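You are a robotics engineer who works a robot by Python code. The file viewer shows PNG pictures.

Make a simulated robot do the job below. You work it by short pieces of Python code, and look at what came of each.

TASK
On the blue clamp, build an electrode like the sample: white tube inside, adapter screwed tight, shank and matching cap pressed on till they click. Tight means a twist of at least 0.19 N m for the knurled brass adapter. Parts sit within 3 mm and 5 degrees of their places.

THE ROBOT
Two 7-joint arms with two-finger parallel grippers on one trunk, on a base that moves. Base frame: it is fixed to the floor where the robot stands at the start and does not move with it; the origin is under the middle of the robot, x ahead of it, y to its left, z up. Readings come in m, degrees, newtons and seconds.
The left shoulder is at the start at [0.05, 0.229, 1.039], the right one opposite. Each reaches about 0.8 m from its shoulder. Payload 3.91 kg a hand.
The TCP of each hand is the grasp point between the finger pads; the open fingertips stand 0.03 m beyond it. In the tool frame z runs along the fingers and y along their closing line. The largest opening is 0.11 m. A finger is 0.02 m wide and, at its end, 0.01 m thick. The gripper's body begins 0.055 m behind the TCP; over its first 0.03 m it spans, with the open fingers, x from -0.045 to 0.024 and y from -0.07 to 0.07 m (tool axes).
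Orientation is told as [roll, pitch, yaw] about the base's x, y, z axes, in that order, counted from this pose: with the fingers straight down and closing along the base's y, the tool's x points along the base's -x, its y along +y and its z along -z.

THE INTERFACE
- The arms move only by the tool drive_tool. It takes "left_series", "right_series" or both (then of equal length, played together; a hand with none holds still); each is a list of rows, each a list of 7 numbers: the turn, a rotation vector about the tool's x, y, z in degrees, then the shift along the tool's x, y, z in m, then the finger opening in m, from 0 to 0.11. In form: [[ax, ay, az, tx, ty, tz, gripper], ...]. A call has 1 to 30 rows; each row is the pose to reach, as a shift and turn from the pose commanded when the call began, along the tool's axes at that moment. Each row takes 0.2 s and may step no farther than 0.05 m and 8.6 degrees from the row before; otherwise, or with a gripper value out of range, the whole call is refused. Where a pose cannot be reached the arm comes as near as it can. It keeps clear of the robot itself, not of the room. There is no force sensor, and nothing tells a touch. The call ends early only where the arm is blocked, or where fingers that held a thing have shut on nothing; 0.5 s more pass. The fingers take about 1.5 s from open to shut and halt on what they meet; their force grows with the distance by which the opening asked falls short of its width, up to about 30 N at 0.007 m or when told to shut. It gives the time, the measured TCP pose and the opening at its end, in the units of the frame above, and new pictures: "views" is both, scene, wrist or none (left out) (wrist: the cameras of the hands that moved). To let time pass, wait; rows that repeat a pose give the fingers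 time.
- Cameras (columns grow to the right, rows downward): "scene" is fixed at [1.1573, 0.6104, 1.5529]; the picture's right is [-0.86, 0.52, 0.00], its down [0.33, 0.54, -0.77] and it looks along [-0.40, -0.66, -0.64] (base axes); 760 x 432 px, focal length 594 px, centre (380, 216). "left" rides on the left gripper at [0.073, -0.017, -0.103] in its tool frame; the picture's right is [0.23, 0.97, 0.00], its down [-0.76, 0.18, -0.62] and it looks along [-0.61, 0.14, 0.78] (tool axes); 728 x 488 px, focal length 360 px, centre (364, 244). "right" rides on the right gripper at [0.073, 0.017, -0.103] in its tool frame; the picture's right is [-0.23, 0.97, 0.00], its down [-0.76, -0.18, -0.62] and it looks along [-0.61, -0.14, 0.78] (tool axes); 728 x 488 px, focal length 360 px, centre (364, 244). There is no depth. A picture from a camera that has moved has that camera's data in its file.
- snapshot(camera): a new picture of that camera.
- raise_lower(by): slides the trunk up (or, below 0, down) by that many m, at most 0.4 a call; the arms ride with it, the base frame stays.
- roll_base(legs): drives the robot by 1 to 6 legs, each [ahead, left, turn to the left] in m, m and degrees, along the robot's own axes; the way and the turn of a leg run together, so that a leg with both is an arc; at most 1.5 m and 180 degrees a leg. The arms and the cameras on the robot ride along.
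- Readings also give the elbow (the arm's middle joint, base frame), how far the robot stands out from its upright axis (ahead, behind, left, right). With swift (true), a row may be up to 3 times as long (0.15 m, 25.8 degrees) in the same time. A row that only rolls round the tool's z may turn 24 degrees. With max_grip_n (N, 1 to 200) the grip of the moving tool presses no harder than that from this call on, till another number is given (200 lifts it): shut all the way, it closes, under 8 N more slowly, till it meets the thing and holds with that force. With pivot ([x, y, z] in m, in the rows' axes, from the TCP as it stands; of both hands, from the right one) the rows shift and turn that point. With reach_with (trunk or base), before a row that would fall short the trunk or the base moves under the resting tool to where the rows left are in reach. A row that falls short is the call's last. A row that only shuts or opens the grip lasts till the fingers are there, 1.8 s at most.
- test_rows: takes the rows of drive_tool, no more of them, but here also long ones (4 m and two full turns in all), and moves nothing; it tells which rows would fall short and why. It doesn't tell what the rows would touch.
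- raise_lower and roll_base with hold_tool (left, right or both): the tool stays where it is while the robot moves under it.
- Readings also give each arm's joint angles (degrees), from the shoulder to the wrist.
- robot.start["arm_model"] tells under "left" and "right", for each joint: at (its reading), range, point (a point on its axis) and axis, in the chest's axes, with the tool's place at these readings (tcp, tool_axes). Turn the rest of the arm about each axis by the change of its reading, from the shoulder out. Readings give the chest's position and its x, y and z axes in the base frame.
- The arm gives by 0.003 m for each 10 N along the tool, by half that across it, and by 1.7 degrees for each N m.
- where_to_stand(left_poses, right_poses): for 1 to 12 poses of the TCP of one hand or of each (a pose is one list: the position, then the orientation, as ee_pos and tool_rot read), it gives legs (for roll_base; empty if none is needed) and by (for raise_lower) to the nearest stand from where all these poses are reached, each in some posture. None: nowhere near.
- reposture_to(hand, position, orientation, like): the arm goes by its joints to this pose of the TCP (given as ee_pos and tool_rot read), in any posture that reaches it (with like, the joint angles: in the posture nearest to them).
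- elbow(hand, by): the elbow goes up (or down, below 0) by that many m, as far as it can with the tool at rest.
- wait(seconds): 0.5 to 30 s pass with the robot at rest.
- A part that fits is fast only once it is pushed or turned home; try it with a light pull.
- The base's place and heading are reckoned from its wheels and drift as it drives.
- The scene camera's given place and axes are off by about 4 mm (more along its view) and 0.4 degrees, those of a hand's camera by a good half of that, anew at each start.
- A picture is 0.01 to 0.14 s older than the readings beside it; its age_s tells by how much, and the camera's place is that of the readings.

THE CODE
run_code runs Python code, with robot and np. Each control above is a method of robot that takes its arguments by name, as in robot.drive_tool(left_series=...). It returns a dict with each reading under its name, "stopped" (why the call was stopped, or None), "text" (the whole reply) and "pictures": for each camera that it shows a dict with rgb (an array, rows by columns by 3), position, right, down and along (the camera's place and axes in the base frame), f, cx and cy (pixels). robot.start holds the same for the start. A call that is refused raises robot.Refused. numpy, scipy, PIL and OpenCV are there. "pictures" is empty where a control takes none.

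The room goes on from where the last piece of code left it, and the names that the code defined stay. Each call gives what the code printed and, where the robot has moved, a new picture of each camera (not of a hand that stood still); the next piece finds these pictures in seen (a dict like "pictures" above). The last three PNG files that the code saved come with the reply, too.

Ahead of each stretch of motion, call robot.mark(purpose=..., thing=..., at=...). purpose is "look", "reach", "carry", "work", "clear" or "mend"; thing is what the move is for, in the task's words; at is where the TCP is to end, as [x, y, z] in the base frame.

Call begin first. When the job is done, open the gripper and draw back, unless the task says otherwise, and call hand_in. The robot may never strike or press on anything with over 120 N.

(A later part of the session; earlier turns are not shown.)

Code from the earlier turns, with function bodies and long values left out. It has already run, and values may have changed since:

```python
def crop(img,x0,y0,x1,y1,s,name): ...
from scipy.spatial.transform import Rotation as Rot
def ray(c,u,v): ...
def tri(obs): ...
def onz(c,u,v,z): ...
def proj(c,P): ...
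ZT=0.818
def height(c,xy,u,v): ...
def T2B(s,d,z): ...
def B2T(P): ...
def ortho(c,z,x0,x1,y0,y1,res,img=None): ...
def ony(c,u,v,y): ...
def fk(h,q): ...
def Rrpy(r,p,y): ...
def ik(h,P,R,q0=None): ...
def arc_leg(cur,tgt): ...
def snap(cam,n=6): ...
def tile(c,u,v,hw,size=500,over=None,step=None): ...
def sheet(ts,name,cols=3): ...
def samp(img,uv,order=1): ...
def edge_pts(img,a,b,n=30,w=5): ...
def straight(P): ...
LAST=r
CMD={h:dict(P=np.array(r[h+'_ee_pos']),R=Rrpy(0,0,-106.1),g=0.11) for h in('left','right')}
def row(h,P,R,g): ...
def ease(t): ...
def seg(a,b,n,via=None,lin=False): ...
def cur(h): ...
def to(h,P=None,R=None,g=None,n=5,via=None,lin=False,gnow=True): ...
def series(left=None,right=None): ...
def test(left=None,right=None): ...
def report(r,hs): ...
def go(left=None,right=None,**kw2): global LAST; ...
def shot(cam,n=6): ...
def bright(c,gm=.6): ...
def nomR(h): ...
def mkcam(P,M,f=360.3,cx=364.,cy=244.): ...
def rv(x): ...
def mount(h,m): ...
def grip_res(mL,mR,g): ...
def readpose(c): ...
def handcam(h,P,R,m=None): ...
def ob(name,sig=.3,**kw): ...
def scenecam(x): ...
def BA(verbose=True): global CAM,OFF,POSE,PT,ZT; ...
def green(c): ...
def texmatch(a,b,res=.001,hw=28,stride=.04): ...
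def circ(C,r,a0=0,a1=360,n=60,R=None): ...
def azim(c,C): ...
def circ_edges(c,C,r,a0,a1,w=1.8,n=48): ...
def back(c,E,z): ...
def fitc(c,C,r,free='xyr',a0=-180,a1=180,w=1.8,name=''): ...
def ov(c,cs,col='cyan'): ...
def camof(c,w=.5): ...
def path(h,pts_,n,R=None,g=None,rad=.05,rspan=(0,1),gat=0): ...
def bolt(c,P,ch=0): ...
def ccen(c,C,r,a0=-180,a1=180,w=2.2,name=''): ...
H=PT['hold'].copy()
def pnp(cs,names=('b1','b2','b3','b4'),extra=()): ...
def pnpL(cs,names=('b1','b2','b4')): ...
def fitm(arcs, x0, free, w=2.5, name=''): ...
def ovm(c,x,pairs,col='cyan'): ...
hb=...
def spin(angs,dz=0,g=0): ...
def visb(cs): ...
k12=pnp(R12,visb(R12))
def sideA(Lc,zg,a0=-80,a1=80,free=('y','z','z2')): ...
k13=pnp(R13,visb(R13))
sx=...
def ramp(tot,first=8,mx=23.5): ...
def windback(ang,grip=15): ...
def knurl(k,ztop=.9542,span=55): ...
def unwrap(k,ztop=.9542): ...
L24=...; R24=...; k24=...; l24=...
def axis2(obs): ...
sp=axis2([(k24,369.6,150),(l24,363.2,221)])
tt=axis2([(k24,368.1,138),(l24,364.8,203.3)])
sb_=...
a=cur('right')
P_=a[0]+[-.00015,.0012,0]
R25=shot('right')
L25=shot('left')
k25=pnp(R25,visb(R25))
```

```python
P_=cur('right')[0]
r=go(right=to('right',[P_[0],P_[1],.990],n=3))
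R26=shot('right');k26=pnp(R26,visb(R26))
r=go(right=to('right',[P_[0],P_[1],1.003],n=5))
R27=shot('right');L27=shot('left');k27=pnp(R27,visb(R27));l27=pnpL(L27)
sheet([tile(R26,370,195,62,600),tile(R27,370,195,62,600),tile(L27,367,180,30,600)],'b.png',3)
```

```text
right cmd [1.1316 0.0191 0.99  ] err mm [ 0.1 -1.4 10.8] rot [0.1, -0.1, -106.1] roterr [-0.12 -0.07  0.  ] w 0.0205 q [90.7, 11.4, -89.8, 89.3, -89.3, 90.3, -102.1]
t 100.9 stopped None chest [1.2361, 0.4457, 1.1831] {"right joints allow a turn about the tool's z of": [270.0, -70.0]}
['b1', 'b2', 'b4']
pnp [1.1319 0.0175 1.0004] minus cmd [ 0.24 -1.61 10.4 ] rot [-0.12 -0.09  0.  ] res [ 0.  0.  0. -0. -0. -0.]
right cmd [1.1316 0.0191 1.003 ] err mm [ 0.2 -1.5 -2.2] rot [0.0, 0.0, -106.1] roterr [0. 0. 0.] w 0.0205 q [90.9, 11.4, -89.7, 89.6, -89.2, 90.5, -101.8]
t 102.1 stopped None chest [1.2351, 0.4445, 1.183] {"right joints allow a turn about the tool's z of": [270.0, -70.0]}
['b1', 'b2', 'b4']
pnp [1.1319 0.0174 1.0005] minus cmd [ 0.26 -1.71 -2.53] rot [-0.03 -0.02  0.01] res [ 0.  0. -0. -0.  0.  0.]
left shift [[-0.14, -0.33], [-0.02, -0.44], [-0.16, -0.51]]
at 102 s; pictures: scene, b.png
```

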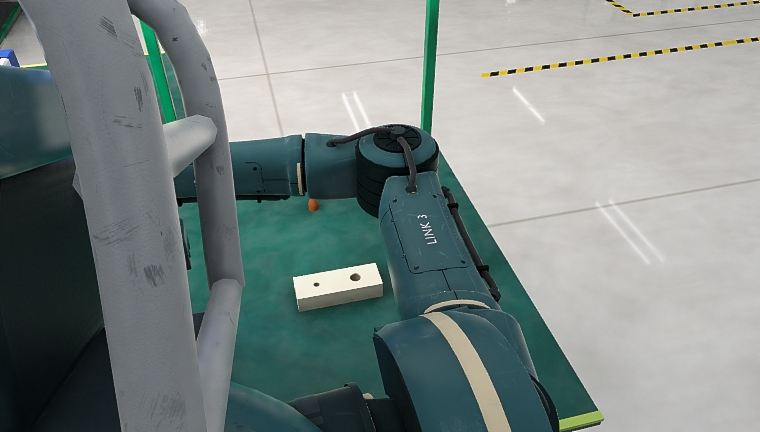

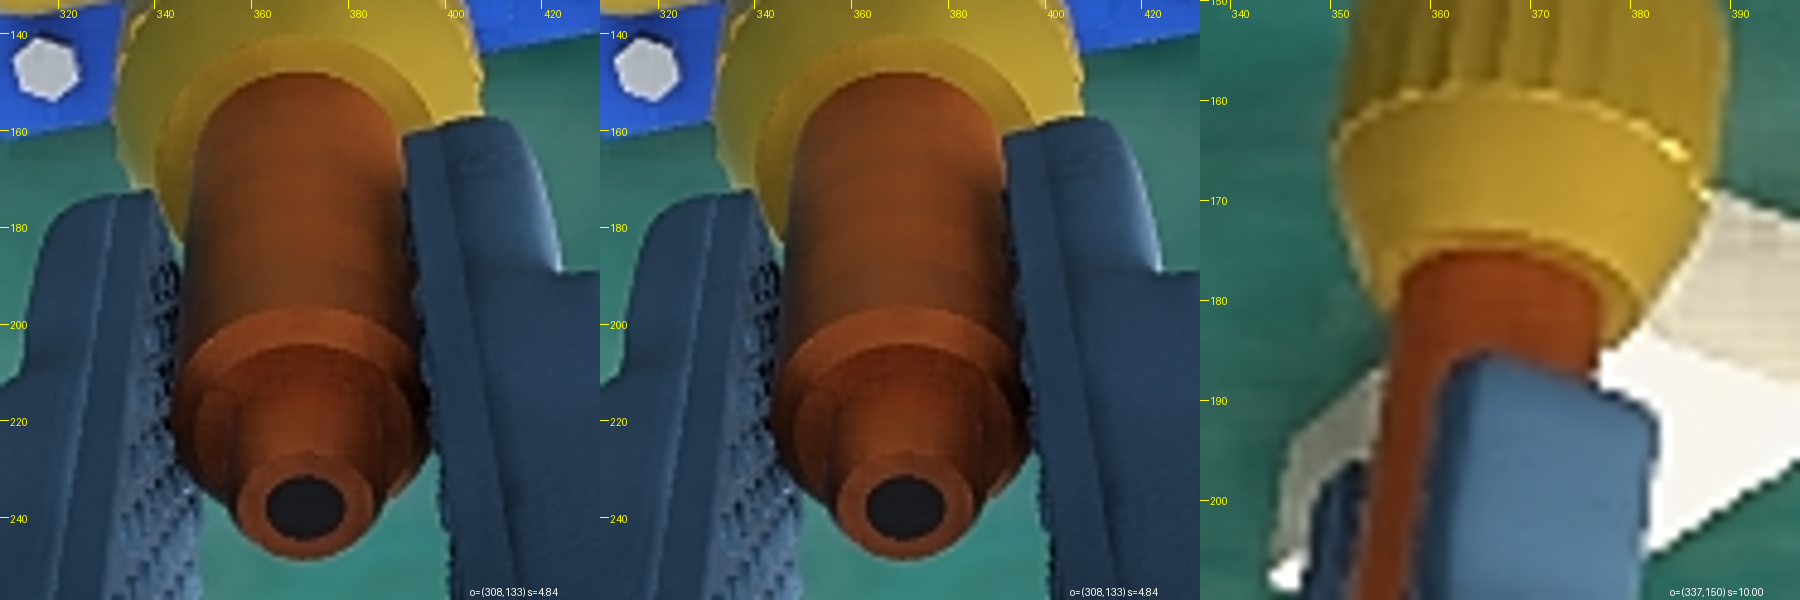

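```python
c3=CAM['L3']
cp=fitm([(c3,'z','r',-80,80)],dict(x=sx['x'],y=sx['y'],z=.999,r=.009),['z','r'],w=1.2,name='sample cap bottom')
for zc in(1.012,1.014,1.016): print(zc,proj(c3,circ([sx['x'],sx['y'],zc],.009,azim(c3,[sx['x'],sx['y'],0])-95,azim(c3,[sx['x'],sx['y'],0])+95,2)).round(1).tolist())
CN=PT['cone'];cn=dict(x=CN[0],y=CN[1],z=ZT,r=.009,z2=ZT+.015,z3=ZT+.03,r3=.002);prs=[('z','r'),('z2','r'),('z3','r3')]
sheet([tile(c3,575,175,30,600,ovm(c3,dict(cp,z2=1.014),[('z','r'),('z2','r')])),tile(c3,45,95,22,600,ovm(c3,cn,prs)),tile(CAM['L5'],*proj(CAM['L5'],CN-[0,0,.015]),15,600,ovm(CAM['L5'],cn,prs))],'a.png',3)
def Rtop(tilt,az): return Rrpy(0,-tilt,az)@rv([0,0,180])
ch=np.array(LAST['chest position']);CA=np.array(LAST['chest axes'])
for tilt in(50,54,58):
    Rg=Rtop(tilt,-101);t=np.radians(tilt);hz=.0025+.01*np.sin(t)+.01*np.cos(t);G=np.array([CN[0],CN[1],ZT+hz])-Rg@[0,0,.02]
    print(tilt,G);test(right=to('right',G,Rg,.04,26,lin=True))
    for dz in(0,.06):
        q,e=ik('right',CA@(G-ch+[0,0,dz]),CA@Rg,[80,10,-95,30,-90,25,0]);print(dz,q.round(),round(e,1))
    for az in(-70,-45):
        Rc=Rtop(tilt,az);q,e=ik('right',CA@(np.array([1.132,.0177,1.0+hz])-Rc@[0,0,.02]-ch+[0,0,.06]),CA@Rc,[90,40,-90,110,-90,50,0]);print('clamp',az,q.round(),round(e,1))
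```

```text
sample cap bottom {'x': 1309.38, 'y': -209.46, 'z': 1000.09, 'r': 9.76} rms px 0.29
1.012 [[589.8, 173.4], [560.5, 185.1]]
1.014 [[590.8, 175.5], [561.3, 187.1]]
1.016 [[591.8, 177.6], [562.1, 189.2]]
50 [ 0.7878 -0.2278  0.8495]
right_series max step 0.0173 6.7
every row is in reach
0 [ 70.   6. -89.   8. -83.  20. -10.] 1.8
0.06 [  79.   19. -102.   34. -102.   24.   24.] 0.0
clamp -70 [  86.   31.  -80.  128. -132.   74.   64.] 0.0
clamp -45 [  90.   40.  -84.  122. -108.   49.   28.] 0.0
54 [ 0.788  -0.2269  0.8483]
right_series max step 0.0173 6.7
every row is in reach
0 [ 69.  11. -96.  18. -92.  14.   6.] 0.0
0.06 [  76.   21.  -97.   38. -117.   21.   34.] 0.0
clamp -70 [  82.   32.  -78.  130. -138.   74.   64.] 0.0
clamp -45 [  86.   42.  -82.  124. -113.   46.   29.] 0.0
58 [ 0.7881 -0.2261  0.8469]
right_series max step 0.0173 6.8
every row is in reach
0 [  68.   14.  -94.   22. -113.    9.   25.] 0.0
0.06 [  71.   23.  -85.   41. -133.   21.   39.] 0.0
clamp -70 [  77.   32.  -76.  132. -145.   74.   64.] 0.0
clamp -45 [  81.   43.  -80.  125. -117.   44.   29.] 0.0
at 102 s; pictures: scene, a.png
```

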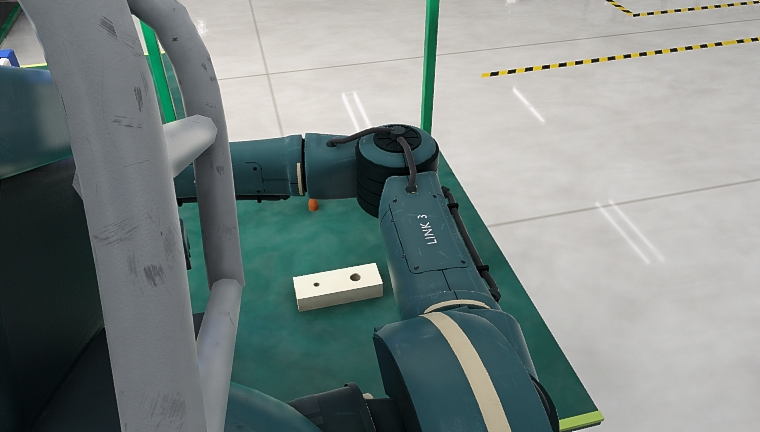

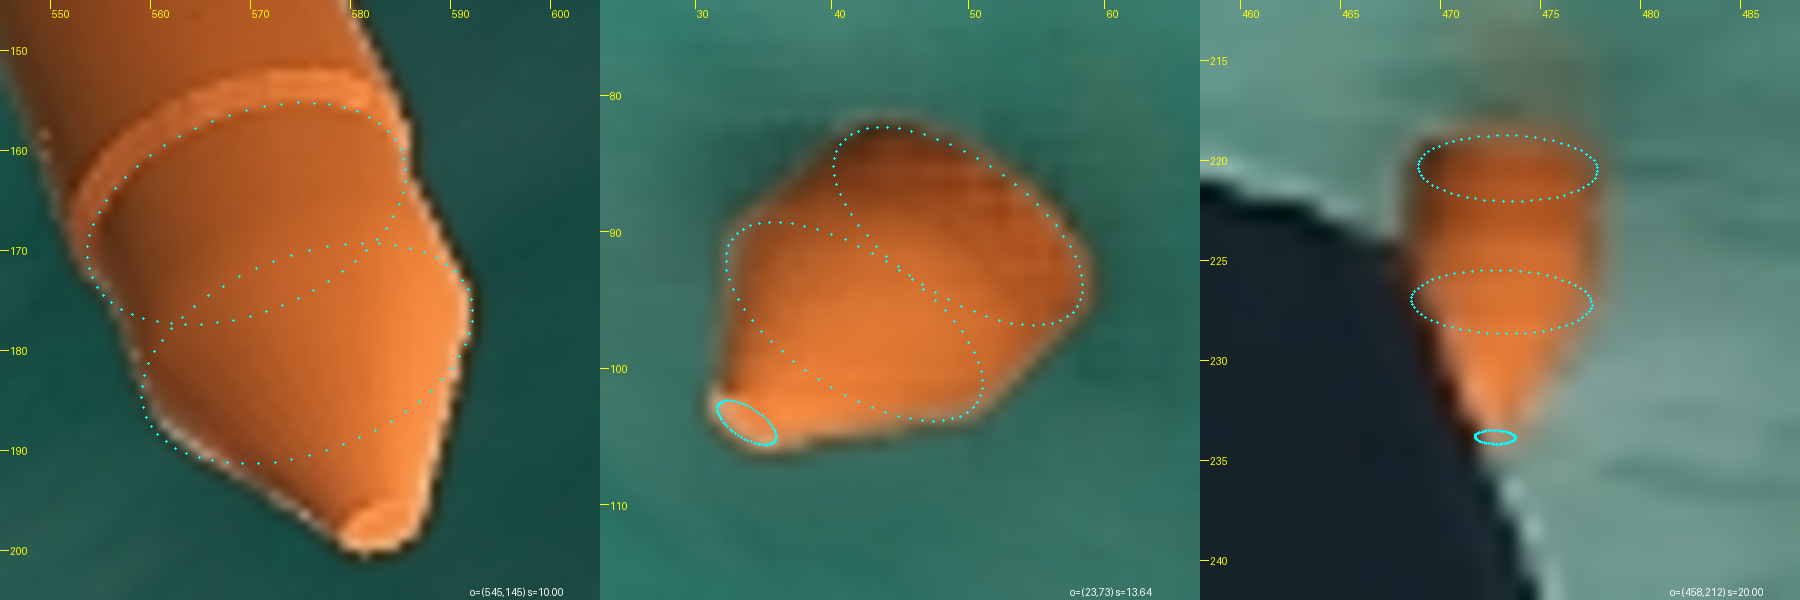

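```python
def trap(n,k):
    v=np.minimum(np.minimum(np.arange(1,n+1),np.arange(n,0,-1))/(k+1),1);return np.cumsum(v)/v.sum()
def path2(h,pts_,n,R,rad,r0=0,r1=0,k=4,kr=2,g=None):
    fine=path(h,pts_,400,rad=rad);D=np.array([cur(h)[0]]+[x[0] for x in fine]);s=np.r_[0,np.cumsum(np.linalg.norm(np.diff(D,axis=0),axis=1))];s/=s[-1]
    a=cur(h);rv_=Rot.from_matrix(a[1].T@R).as_rotvec();tr=np.r_[np.zeros(r0),trap(n-r0-r1,kr),np.ones(r1)]
    return [(np.array([np.interp(t,s,D[:,j]) for j in range(3)]),a[1]@Rot.from_rotvec(rv_*u).as_matrix(),a[2] if g is None else g) for t,u in zip(trap(n,k),tr)]
TILT=52;Rg=Rtop(TILT,-101);t=np.radians(TILT);hz=.0025+.01*np.sin(t)+.01*np.cos(t);G=np.array([CN[0],CN[1],ZT+hz])-Rg@[0,0,.02]
robot.mark(purpose='clear',thing='shank',at=[1.132,0.018,1.001])
a=cur('right');P_=np.array([a[0][0],a[0][1],1.001]);r=go(right=[(P_,a[1],0),(P_,a[1],.04)])
w=path2('right',[[P_[0],P_[1],1.085],G+[0,0,.075]],28,Rg,.04,r0=4,r1=0);test(right=w)
q=LAST['right_joint angles']
for x in w[::2]:
    q,e=ik('right',CA@(x[0]-ch),CA@x[1],q);tips=[x[0]+x[1]@[0,sy*.025,.03] for sy in(-1,1)]
    print(q.round(),round(e,1),'wrist',B2T(ch+CA.T@fk('right',q)[2][5]).round(2),'tips',[(round(float(np.linalg.norm(p_[:2]-H[:2])),3),round(float(p_[2]),3)) for p_ in tips])
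```

```text
right cmd [1.1316 0.0191 1.001 ] err mm [ 1.2 -1.4  2.6] rot [0.0, 0.0, -106.0] roterr [0.  0.  0.1] w 0.0395 q [91.0, 11.4, -89.6, 89.7, -89.1, 90.5, -101.7]
t 102.9 stopped None chest [1.2353, 0.4449, 1.1833] {"right joints allow a turn about the tool's z of": [270.0, -70.0]}
right_series max step 0.0215 8.0
every row is in reach
[  91.   12.  -89.   90.  -89.   91. -102.] 0.0 wrist [0.56 0.21 1.2 ] tips [(0.026, 0.975), (0.024, 0.975)]
[  93.   11.  -88.   90.  -87.   93. -102.] 0.0 wrist [0.56 0.21 1.22] tips [(0.026, 0.997), (0.024, 0.997)]
[  96.   12.  -85.   89.  -84.   95. -100.] 0.0 wrist [0.55 0.21 1.25] tips [(0.028, 1.034), (0.022, 1.035)]
[ 95.  18. -83.  87. -84.  92. -95.] 0.0 wrist [0.51 0.24 1.26] tips [(0.054, 1.036), (0.038, 1.042)]
[ 92.  23. -82.  87. -86.  85. -88.] 0.0 wrist [0.46 0.26 1.24] tips [(0.085, 1.019), (0.08, 1.03)]
[ 88.  28. -81.  85. -87.  78. -80.] 0.0 wrist [0.42 0.28 1.22] tips [(0.117, 1.002), (0.126, 1.018)]
[ 85.  32. -80.  84. -89.  70. -72.] 0.0 wrist [0.38 0.3  1.19] tips [(0.151, 0.987), (0.172, 1.006)]
[ 81.  35. -79.  81. -92.  63. -62.] 0.0 wrist [0.35 0.31 1.17] tips [(0.187, 0.972), (0.218, 0.993)]
[ 78.  36. -78.  77. -95.  55. -52.] 0.0 wrist [0.32 0.32 1.14] tips [(0.225, 0.959), (0.265, 0.979)]
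[ 75.  36. -77.  73. -99.  48. -40.] 0.0 wrist [0.3  0.33 1.12] tips [(0.265, 0.946), (0.31, 0.965)]
[  73.   35.  -76.   67. -104.   41.  -27.] 0.0 wrist [0.29 0.35 1.09] tips [(0.307, 0.933), (0.354, 0.949)]
[  71.   31.  -75.   58. -110.   36.  -13.] 0.0 wrist [0.28 0.36 1.07] tips [(0.351, 0.921), (0.397, 0.933)]
[  71.   26.  -74.   48. -117.   33.    3.] 0.0 wrist [0.28 0.38 1.05] tips [(0.393, 0.911), (0.434, 0.917)]
[  70.   22.  -73.   41. -125.   32.   19.] 0.0 wrist [0.29 0.39 1.04] tips [(0.419, 0.906), (0.454, 0.907)]
at 103 s; pictures: scene, right
```

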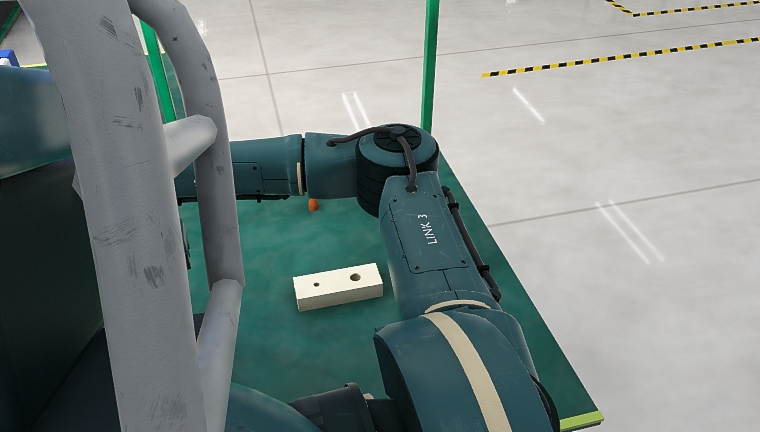

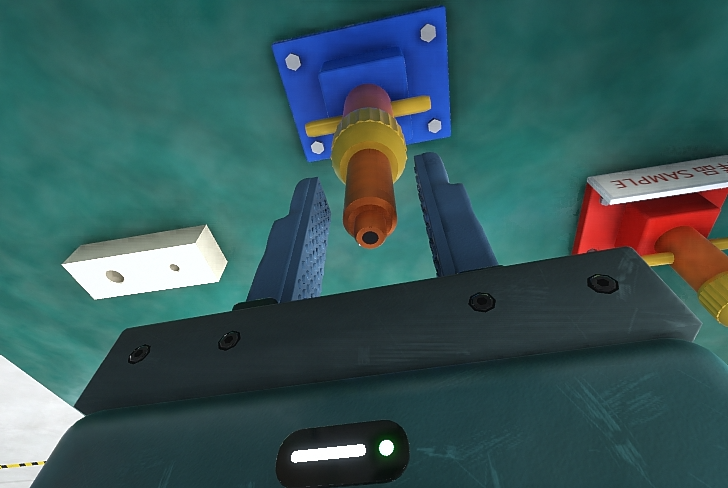

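```python
robot.mark(purpose='reach',thing='matching cap',at=[float(round(x,3)) for x in G])
r=go(right=w)
R28=shot('right');L28=shot('left');S28=shot('scene');c=camof(R28,.8);l28=pnpL(L28)
print(r['right_elbow'])
sheet([tile(c,*proj(c,CN-[0,0,.015]),30,700,ovm(c,cn,prs)),tile(L28,364,205,40,700)],'a.png',2)
```

```text
right cmd [ 0.7879 -0.2273  0.9239] err mm [-0.1 -3.   1.2] rot [0.2, 52.0, 79.2] roterr [0.02 0.12 0.04] w 0.0395 q [71.3, 20.5, -74.3, 37.3, -124.2, 31.1, 20.8]
t 108.8 stopped None chest [1.2352, 0.445, 1.1831] {"right joints allow a turn about the tool's z of": [180.0, -200.0]}
left shift [[0.25, -0.28], [0.36, -0.34], [0.27, -0.41]]
[0.8381, 0.2107, 1.0916]
at 109 s; pictures: scene, right, a.png
```

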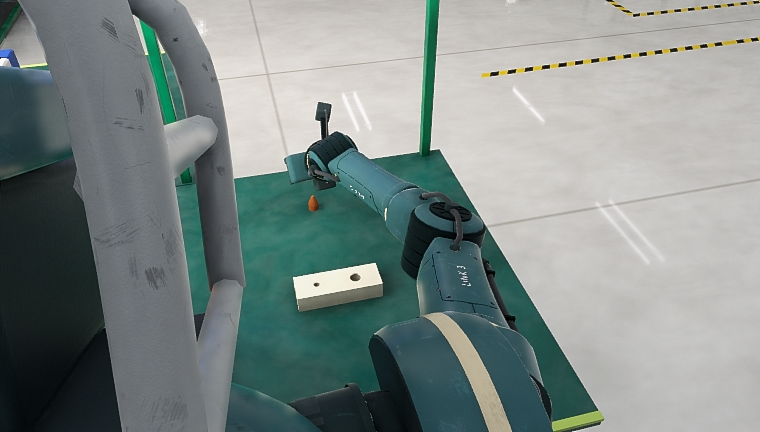

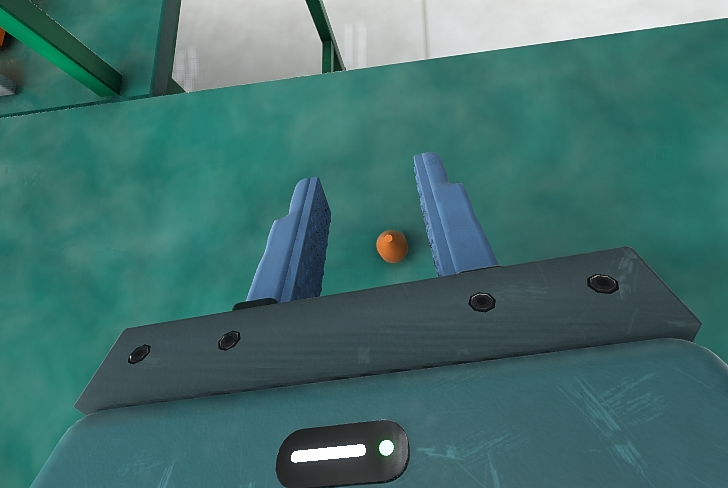

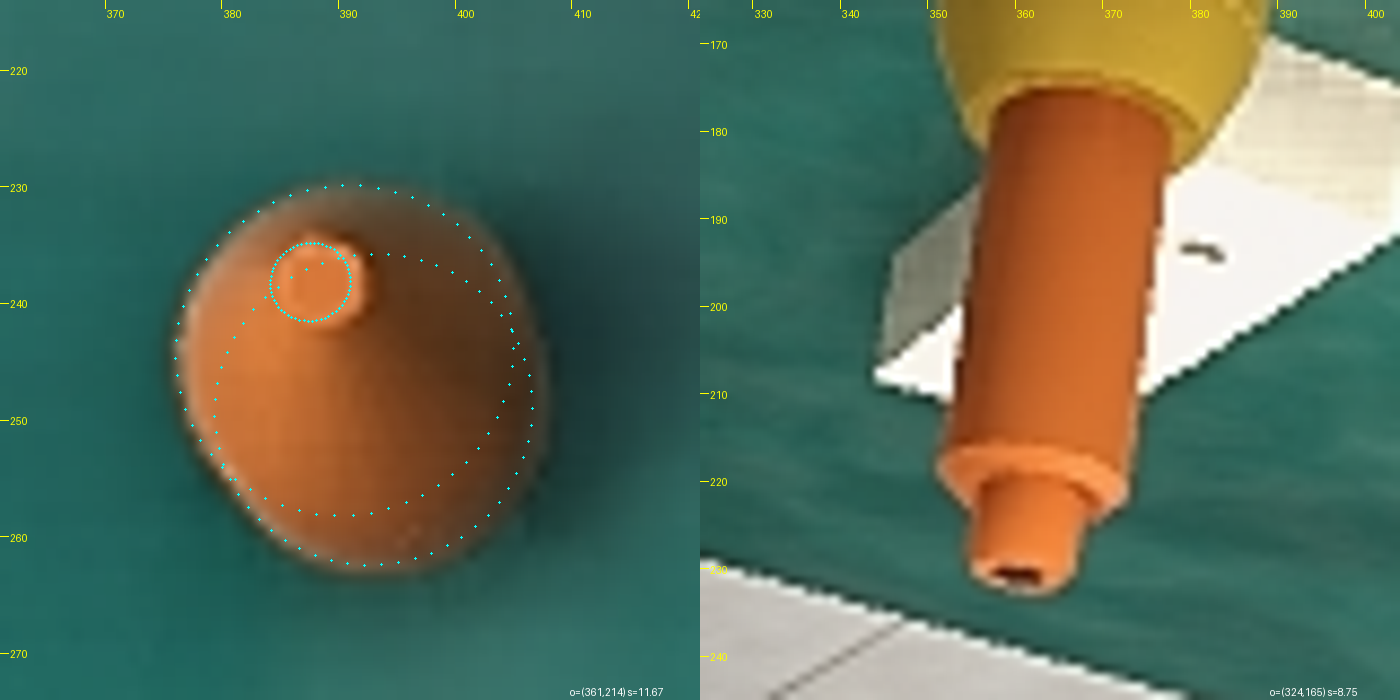

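```python
z0=LAST['chest position'][2]
r=robot.raise_lower(by=-0.06,hold_tool='left');LAST=r;CMD['right']['P']=CMD['right']['P']-[0,0,.06];report(r,['left','right']);print(r['chest position'][2]-z0)
R29=shot('right');L29=shot('left');c=camof(R29,1);l29=pnpL(L29)
def capfit(c,name=''):
    return fitm([(c,'z','r',-80,80),(c,'z2','r',100,260),(c,'z3','r3',-180,180)],dict(x=CN[0],y=CN[1],z=ZT,r=.0095,z2=ZT+.014,z3=ZT+.03,r3=.0023),['x','y','r','r3'],w=3,name=name)
capfit(camof(R28,1),'R28');x=capfit(c,'R29')
print('to go',(np.array([x['x'],x['y'],ZT+hz])-c['R']@[0,0,.02]-c['P'])*1e3)
sheet([tile(c,*proj(c,CN-[0,0,.015]),40,700,ovm(c,x,prs)),tile(L29,465,228,25,700)],'a.png',2)
```

```text
left cmd [1.3371 0.035  1.08  ] err mm [-1.1  0.7 -1.4] rot [-0.1, -34.9, 177.1] roterr [ 0.08 -0.1   0.14] w 0.0447 q [101.5, 75.4, -79.4, 123.5, 120.2, -75.0, -26.3]
right cmd [ 0.7879 -0.2273  0.8639] err mm [-0.  -2.5  1.5] rot [0.4, 51.9, 79.4] roterr [0.14 0.22 0.09] w 0.0395 q [72.0, 20.6, -76.6, 37.3, -122.8, 30.4, 21.4]
t 110.5 stopped None chest [1.2365, 0.4448, 1.1236] {}
-0.05950000000000011
left shift [[0.23, -0.73], [0.44, -0.82], [0.25, -0.87]]
R28 {'x': 784.2, 'y': -242.97, 'z': 820.03, 'r': 9.47, 'z2': 834.03, 'z3': 850.03, 'r3': 2.25} rms px 0.15
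R29 {'x': 784.41, 'y': -243.11, 'z': 820.03, 'r': 9.52, 'z2': 834.03, 'z3': 850.03, 'r3': 2.22} rms px 0.19
to go [  0.1493   2.2589 -16.5154]
at 110 s; pictures: scene, right, a.png
```

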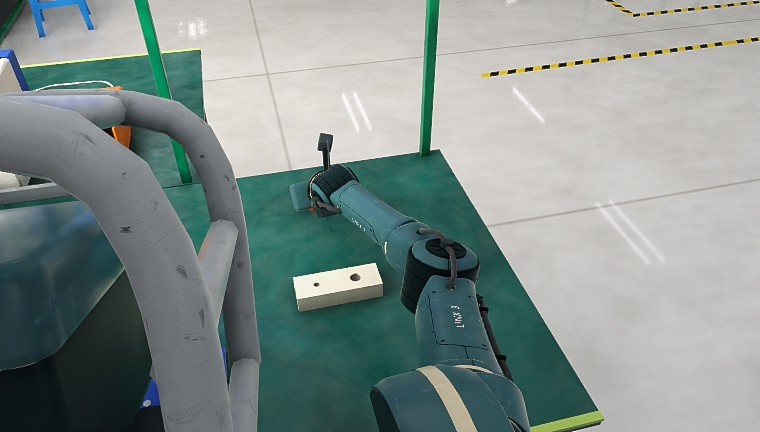

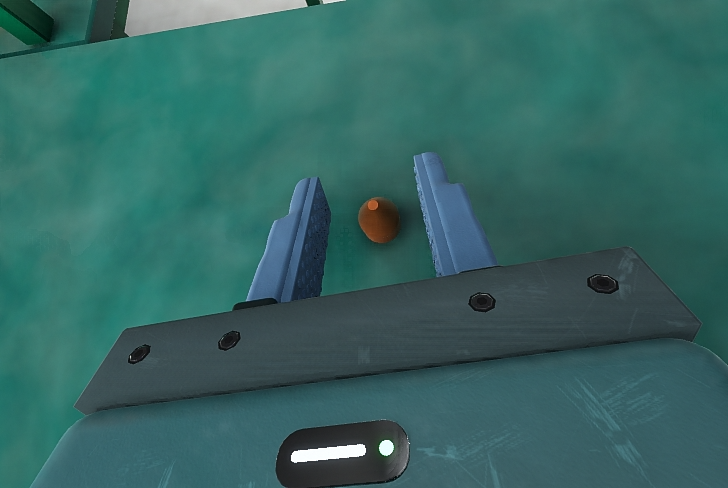

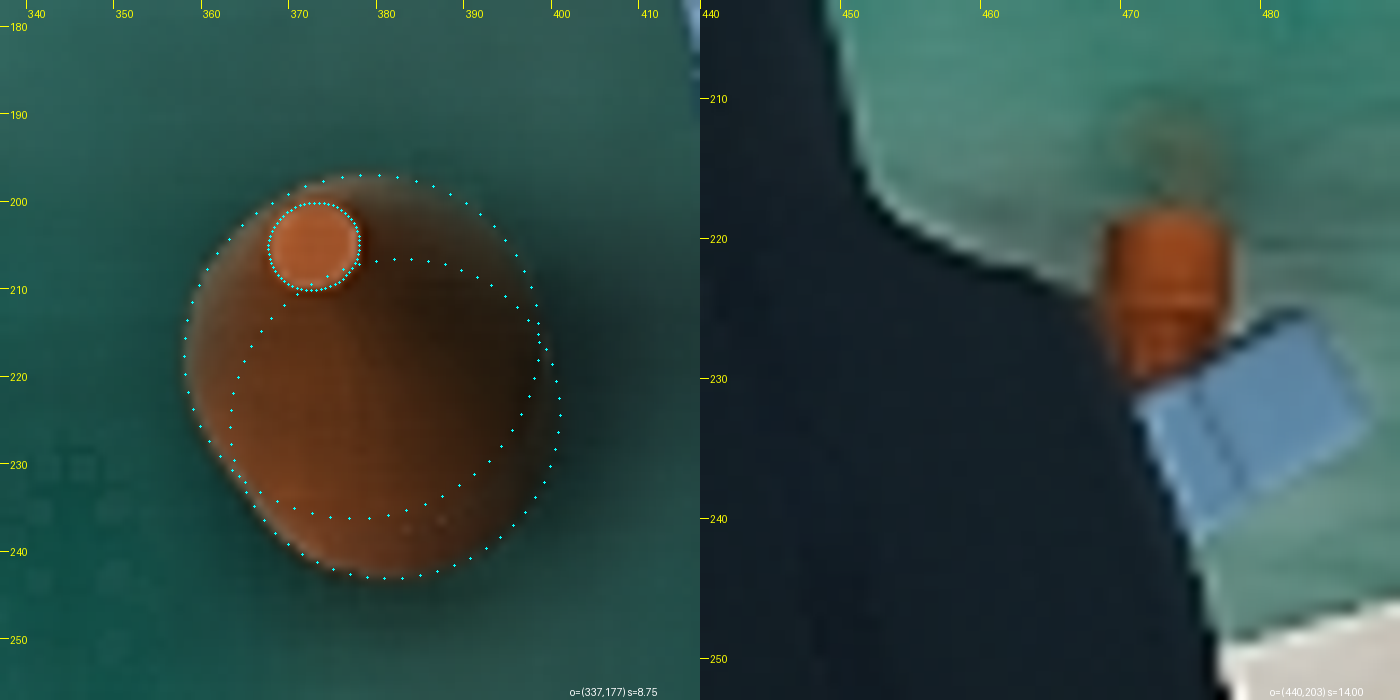

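```python
cor=c['P']+c['R']@[-.01,-.025,.03];print(cor,proj(l29,cor),proj(l29,[x['x'],x['y'],ZT]))
dv=proj(l29,cor)[1]-224.6;print('corner dv px',dv)
assert abs(dv)<1.0
a=cur('right');P_=a[0]+[.0001,.002,-.0163]
r=go(right=to('right',P_,None,.03,4)+[(P_,a[1],0)],max_grip_n=30)
R30=shot('right');L30=shot('left');c=camof(R30,1);x30=capfit(c,'R30')
CAPT=c['R'].T@(np.array([x30['x'],x30['y'],ZT])-c['P']);CAPZ=c['R'].T@[0,0,1];print(CAPT*1e3,CAPZ)
sheet([tile(c,*proj(c,CN-[0,0,.015]),45,700,ovm(c,x30,prs)),tile(L30,470,225,20,700)],'a.png',2)
```

```text
[ 0.8084 -0.2518  0.8389] [482.4535 225.0734] [473.6729 219.734 ]
corner dv px 0.47336339444927944
right cmd [ 0.788  -0.2253  0.8476] err mm [-0.3 -0.5  2.9] rot [0.4, 52.0, 79.4] roterr [0.05 0.24 0.08] w 0.018 q [70.6, 20.0, -76.7, 35.9, -122.9, 28.5, 21.0]
t 112.1 stopped None chest [1.2365, 0.4448, 1.1236] {"right joints allow a turn about the tool's z of": [180.0, -200.0]}
R30 {'x': 784.17, 'y': -241.5, 'z': 820.03, 'r': 9.52, 'z2': 834.03, 'z3': 850.03, 'r3': 2.28} rms px 0.37
[-13.5774  -0.121   30.9051] [ 0.7874  0.0045 -0.6165]
at 112 s; pictures: scene, right, a.png
```

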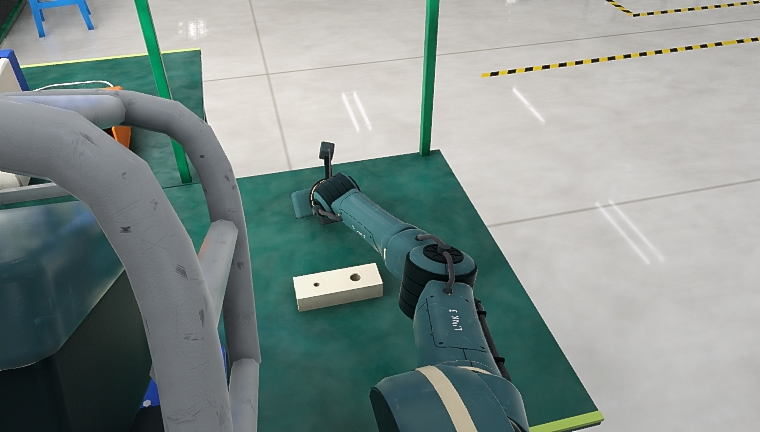

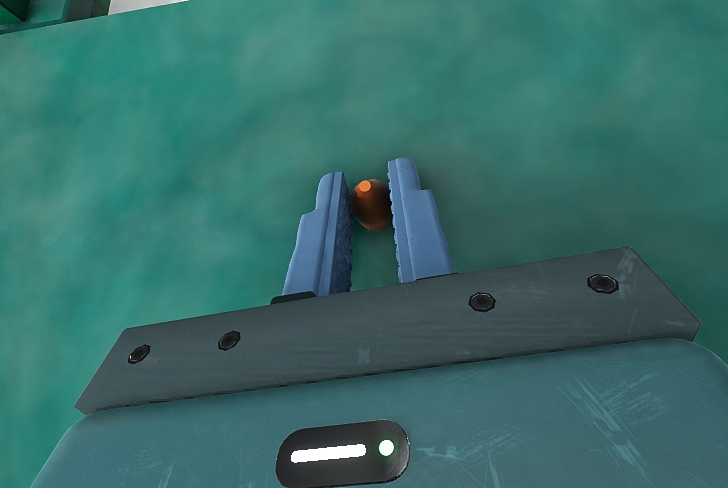

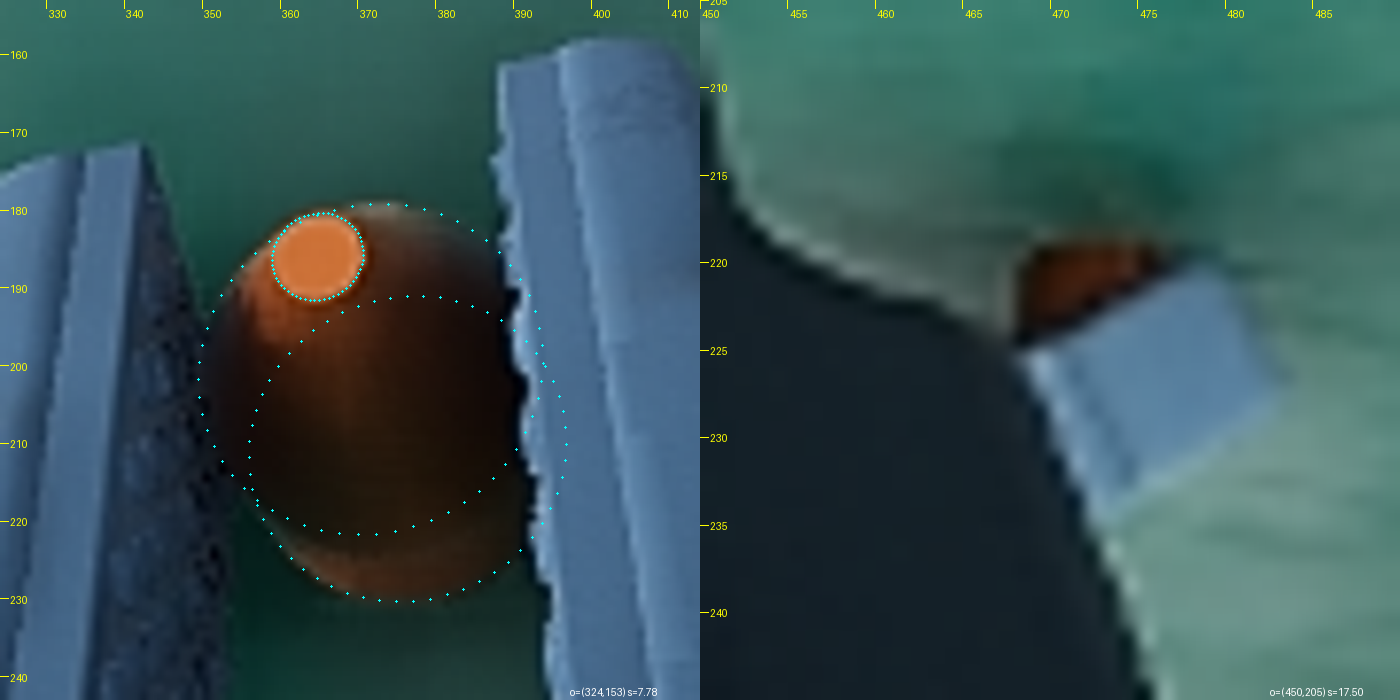

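```python
Rc=Rtop(TILT,-50);AX=np.array([1.1320,.0177,0]);Pa=AX+[0,0,1.0145]-Rc@CAPT+[0,.001,-.0005];P_=cur('right')[0]
robot.mark(purpose='carry',thing='matching cap',at=[float(round(x,3)) for x in Pa-[0,0,.015]])
w=path('right',[P_+[0,.01,.12],Pa+[0,0,.04],Pa],21,R=Rc,rad=[.1,.035],rspan=(.1,.9));test(right=w)
r=go(right=w)
R31=shot('right');L31=shot('left');c=camof(R31,1);l31=pnpL(L31)
sheet([tile(c,378,230,60,700),tile(L31,360,238,35,700)],'a.png',2)
```

```text
right_series max step 0.041 4.8
every row is in reach
right cmd [1.1216 0.0309 1.0437] err mm [-0.2 -0.7  2.5] rot [0.3, 52.0, 130.4] roterr [-0.12  0.14  0.16] w 0.018 q [82.3, 38.8, -73.5, 124.5, -115.2, 57.8, 33.7]
t 116.6 stopped None chest [1.2365, 0.4447, 1.1234] {"right joints allow a turn about the tool's z of": [190.0, -290.0]}
left shift [[0.27, -0.13], [0.35, -0.21], [0.19, -0.24]]
at 117 s; pictures: scene, right, a.png
```

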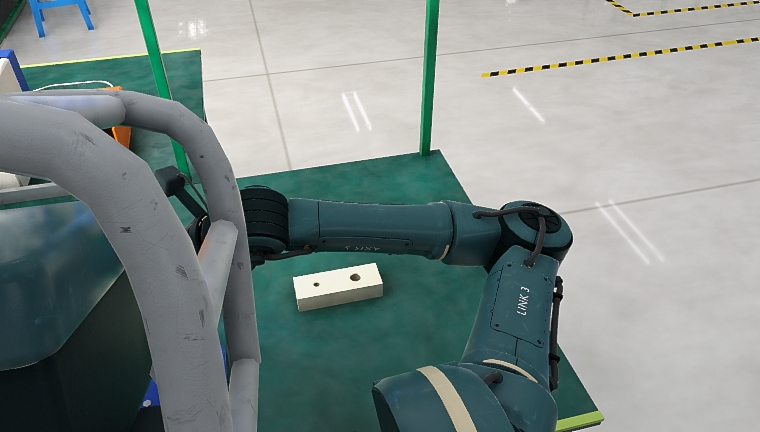

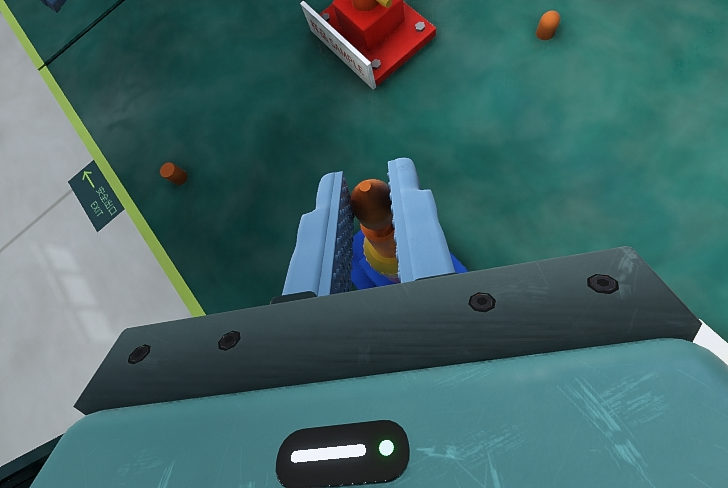

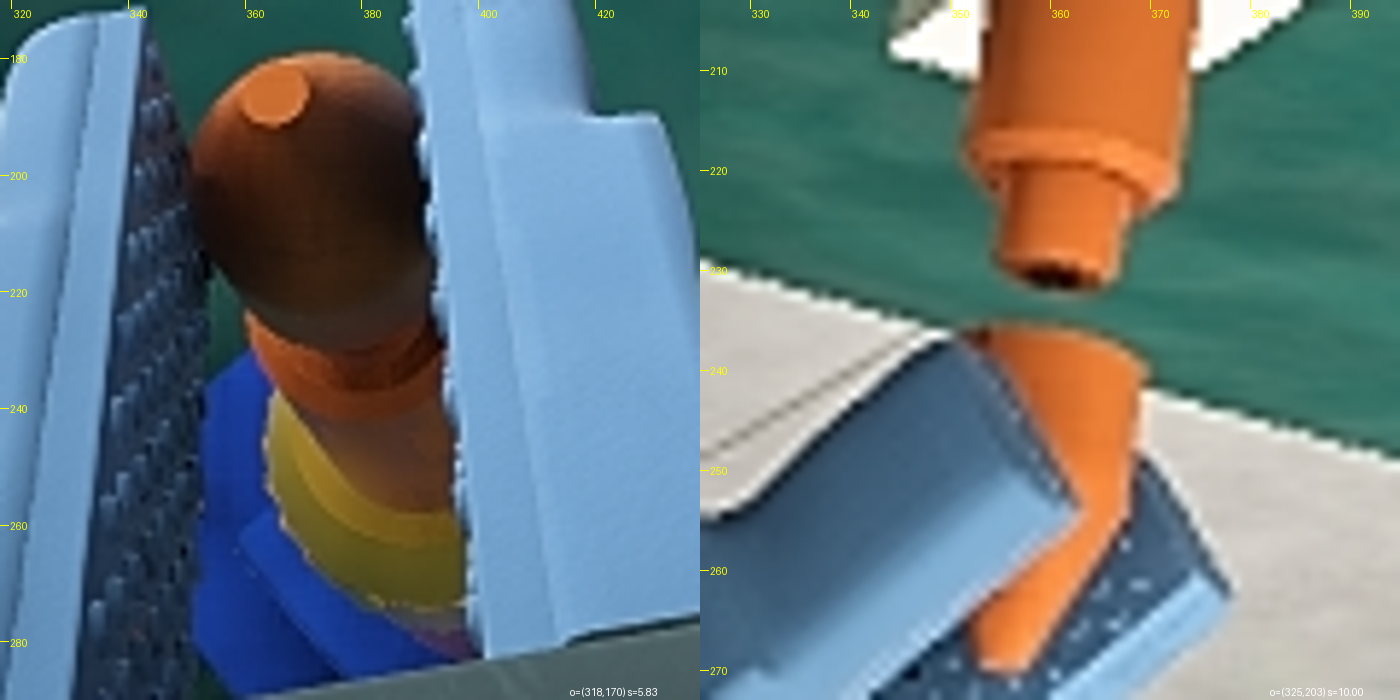

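```python
sg=fitm([(l28,'z','r',-90,90),(l28,'z3','r3',-180,180),(k27,'z','r',-70,70),(k27,'z2','r2',-80,80),(k27,'z3','r3',-180,180)],dict(x=AX[0],y=AX[1],z=.997,r=.0105,z2=.9985,r2=.008,z3=1.0085,r3=.005,z0=.954,r0=.014),['x','y','z','r','z2','r2','z3','r3'],w=1.5,name='shank')
# register the right camera on the shank
xs=fitm([(c,'z','r',-75,35),(c,'z2','r2',-50,35),(c,'z0','r',-70,15),(c,'z0','r0',-70,10)],sg,['x','y'],w=2.5,name='shank seen by right')
k31=dict(c);dd=np.array([sg['x']-xs['x'],sg['y']-xs['y'],0]);k31['position']=c['position']+dd;k31['P']=c['P']+dd
xl=fitm([(l31,'z','r',-90,90),(l31,'z3','r3',-180,180)],sg,['y','z','z3'],w=1.5,name='shank seen by left')
tip=tri([(k31,365.3,186.3),(l31,355.0,269.6)]);print('tip',tip)
cb=fitm([(k31,'z','r',-85,35),(l31,'z','r',-35,95)],dict(x=tip[0][0],y=tip[0][1],z=tip[0][2]-.03,r=.0095),['x','y','z'],w=2,name='cap bottom')
print('from hand',k31['P']+k31['R']@CAPT)
sheet([tile(k,u,v,hw,700,ovm(k,sg,[('z','r'),('z2','r2'),('z0','r'),('z0','r0')],'white')+ovm(k,cb,[('z','r')])) for k,u,v,hw in[(k31,378,230,50),(l31,360,235,28)]],'a.png',2)
```

```text
shank {'x': 1132.0, 'y': 17.62, 'z': 997.22, 'r': 10.48, 'z2': 999.43, 'r2': 8.51, 'z3': 1008.31, 'r3': 5.01, 'z0': 954.0, 'r0': 14.0} rms px 0.39
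shank seen by right {'x': 1131.96, 'y': 17.78, 'z': 997.22, 'r': 10.48, 'z2': 999.43, 'r2': 8.51, 'z3': 1008.31, 'r3': 5.01, 'z0': 954.0, 'r0': 14.0} rms px 0.3
shank seen by left {'x': 1132.0, 'y': 17.6, 'z': 997.15, 'r': 10.48, 'z2': 999.43, 'r2': 8.51, 'z3': 1008.25, 'r3': 5.01, 'z0': 954.0, 'r0': 14.0} rms px 0.41
tip (array([1.1313, 0.0174, 1.0464]), [np.float64(9.441591109121096e-06), np.float64(9.441591109177251e-06)])
cap bottom {'x': 1131.53, 'y': 17.2, 'z': 1016.26, 'r': 9.5} rms px 0.33
from hand [1.1318 0.0172 1.0157]
at 117 s; pictures: a.png
```

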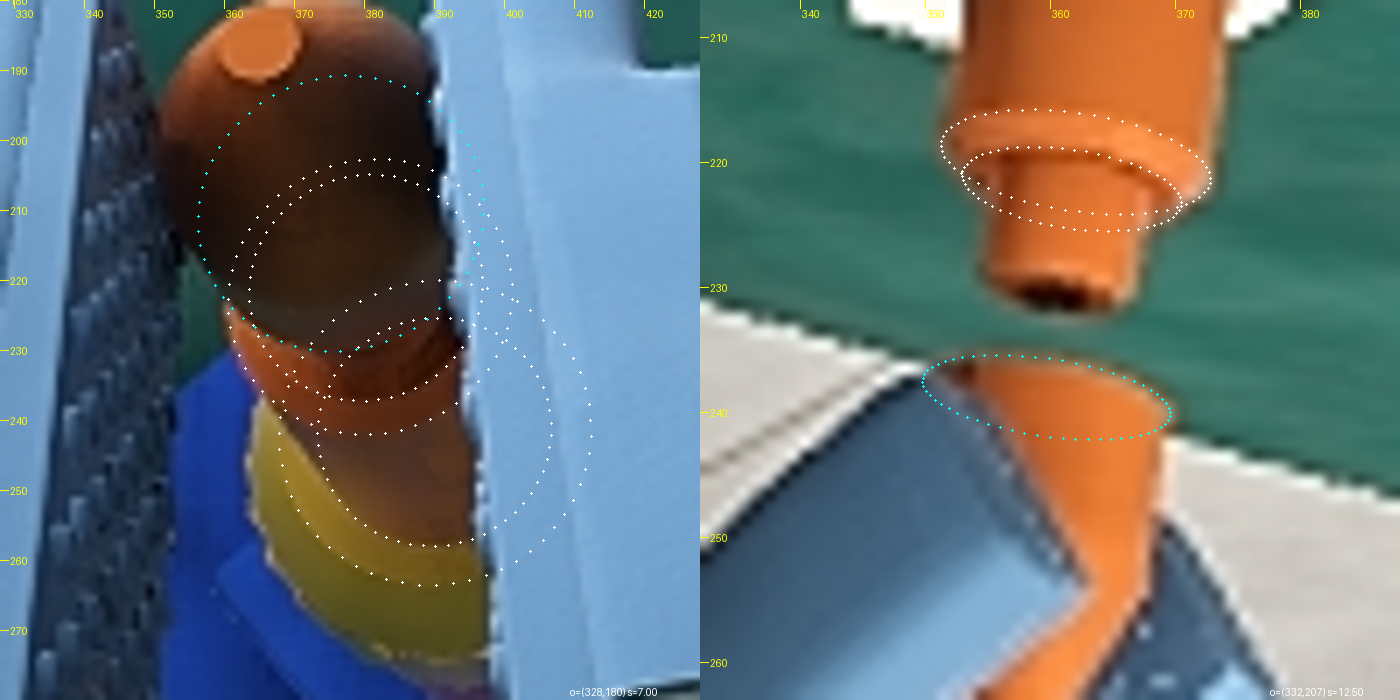

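```python
a=cur('right');P_=a[0]+[.00045,.0004,0];PSEAT=P_-[0,0,.0168];fw=a[1][:,2].copy();fw[2]=0;fw/=np.linalg.norm(fw)
def pressP(F): return PSEAT+F*(fw*.058e-3-np.array([0,0,.215e-3]))
robot.mark(purpose='work',thing='matching cap',at=[float(round(x,3)) for x in PSEAT])
r=go(right=[(P_-[0,0,z],a[1],0) for z in(.002,.005,.008,.011,.014,.0168)]+[(pressP(F),a[1],0) for F in(10,17,22)])
def capcheck(zg):
    Rr=shot('right');Ll=shot('left');c=camof(Rr,1);l=pnpL(Ll)
    xs=fitm([(c,'z0','r',-70,15),(c,'z0','r0',-70,10)],sg,['x','y'],w=2.5,name='shank seen by right')
    k=dict(c);k['position']=c['position']+[sg['x']-xs['x'],sg['y']-xs['y'],0]
    b=fitm([(l,'z','r',-30,70)],dict(x=sg['x'],y=sg['y'],z=zg,r=.0095),['z'],w=1.2,name='cap bottom')
    t_=fitm([(l,'z','r',130,230)],dict(x=sg['x'],y=sg['y'],z=zg+.03,r=.0023),['z'],w=3,name='cap tip')
    return k,l
print('tip before',fitm([(l31,'z','r',130,230)],dict(x=cb['x'],y=cb['y'],z=1.0464,r=.0023),['z'],w=3)['z'])
k32,l32=capcheck(1.0)
sheet([tile(k31,378,225,55,600),tile(k32,378,225,55,600),tile(l32,360,230,30,600)],'a.png',3)
```

```text
right cmd [1.1229 0.0303 1.0222] err mm [-1.1 -0.2  7.7] rot [0.7, 52.5, 130.7] roterr [-0.66  0.    0.15] w 0.018 q [79.7, 39.3, -74.5, 125.2, -118.8, 56.2, 34.0]
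t 118.5 stopped None chest [1.2366, 0.4453, 1.1236] {"right joints allow a turn about the tool's z of": [190.0, -280.0]}
 {'x': 1131.53, 'y': 17.2, 'z': 1046.31, 'r': 2.3} rms px 0.21
tip before 1.0463080830154587
left shift [[0.43, -0.21], [0.84, -0.19], [0.52, -0.35]]
shank seen by right {'x': 1131.68, 'y': 17.54, 'z': 997.22, 'r': 10.48, 'z2': 999.43, 'r2': 8.51, 'z3': 1008.31, 'r3': 5.01, 'z0': 954.0, 'r0': 14.0} rms px 0.36
cap bottom {'x': 1132.0, 'y': 17.62, 'z': 999.19, 'r': 9.5} rms px 0.31
cap tip {'x': 1132.0, 'y': 17.62, 'z': 1029.85, 'r': 2.3} rms px 0.32
at 119 s; pictures: scene, right, a.png
```

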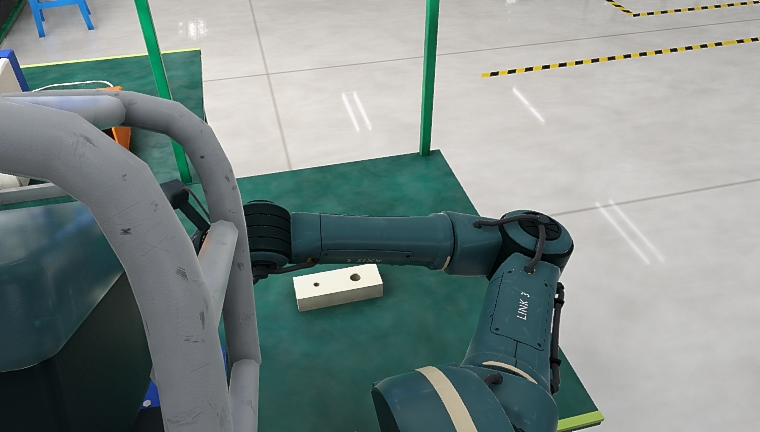

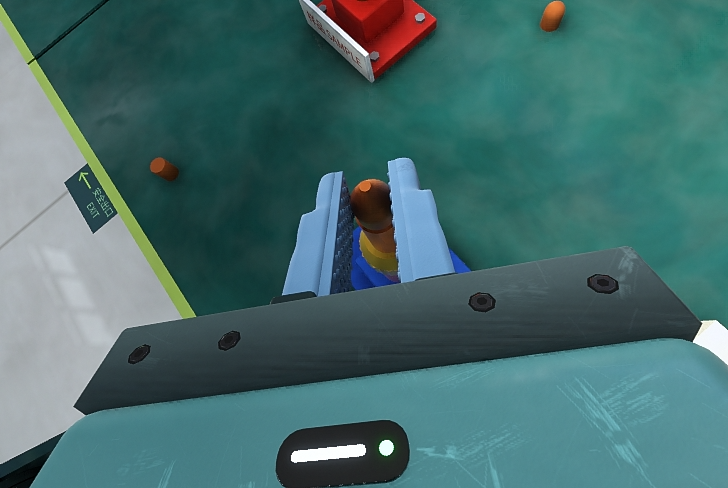

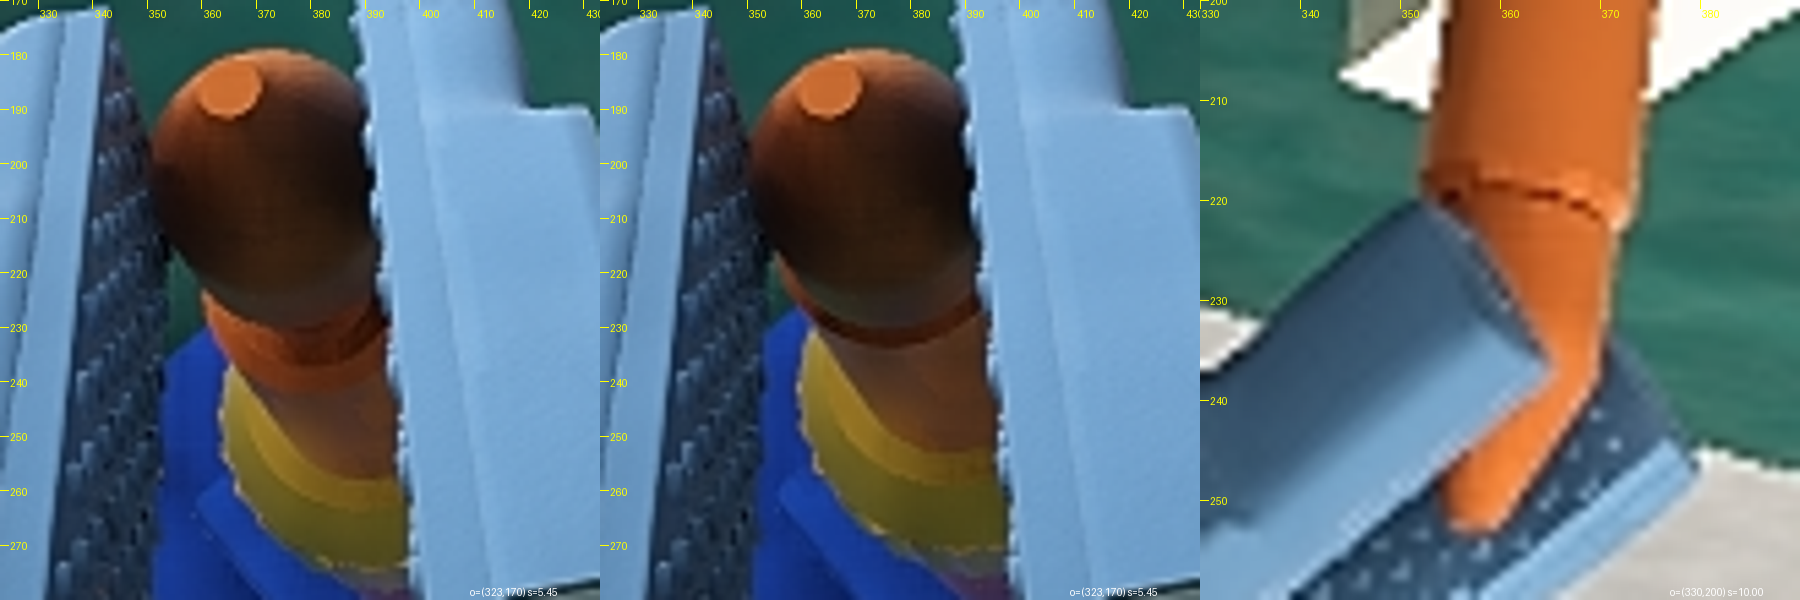

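```python
Rn=cur('right')[1]
r=go(right=[(pressP(F),Rn,0) for F in(28,33,36)]);k33,l33=capcheck(1.0)
r=go(right=[(pressP(F),Rn,0) for F in(28,14,0,-7,-10)]);k34,l34=capcheck(1.0)
sheet([tile(k33,378,225,55,500),tile(l33,360,232,26,500),tile(k34,378,225,55,500),tile(l34,360,232,26,500)],'b.png',4)
```

```text
right cmd [1.1234 0.0297 1.0192] err mm [-1.3 -0.3  9.9] rot [0.7, 52.7, 130.6] roterr [-0.81 -0.13  0.05] w 0.018 q [79.4, 39.2, -74.6, 125.1, -119.3, 56.0, 34.1]
t 119.4 stopped None chest [1.2352, 0.4464, 1.1244] {"right joints allow a turn about the tool's z of": [190.0, -280.0]}
left shift [[0.93, -0.36], [1.29, -0.54], [1.05, -0.48]]
shank seen by right {'x': 1131.81, 'y': 16.5, 'z': 997.22, 'r': 10.48, 'z2': 999.43, 'r2': 8.51, 'z3': 1008.31, 'r3': 5.01, 'z0': 954.0, 'r0': 14.0} rms px 0.34
cap bottom {'x': 1132.0, 'y': 17.62, 'z': 999.99, 'r': 9.5} rms px 0.57
cap tip {'x': 1132.0, 'y': 17.62, 'z': 1030.63, 'r': 2.3} rms px 0.02
right cmd [1.1217 0.0317 1.0291] err mm [-0.1 -2.4  0.2] rot [0.3, 52.0, 130.3] roterr [-0.12  0.14  0.06] w 0.018 q [79.8, 39.1, -74.3, 125.1, -118.2, 56.8, 34.0]
t 120.7 stopped None chest [1.2368, 0.4447, 1.1238] {"right joints allow a turn about the tool's z of": [190.0, -280.0]}
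left shift [[-0.13, -0.27], [-0.04, -0.24], [-0.17, -0.35]]
shank seen by right {'x': 1131.37, 'y': 17.08, 'z': 997.22, 'r': 10.48, 'z2': 999.43, 'r2': 8.51, 'z3': 1008.31, 'r3': 5.01, 'z0': 954.0, 'r0': 14.0} rms px 0.37
cap bottom {'x': 1132.0, 'y': 17.62, 'z': 999.8, 'r': 9.5} rms px 0.66
cap tip {'x': 1132.0, 'y': 17.62, 'z': 1030.52, 'r': 2.3} rms px 0.04
at 121 s; pictures: scene, b.png
```

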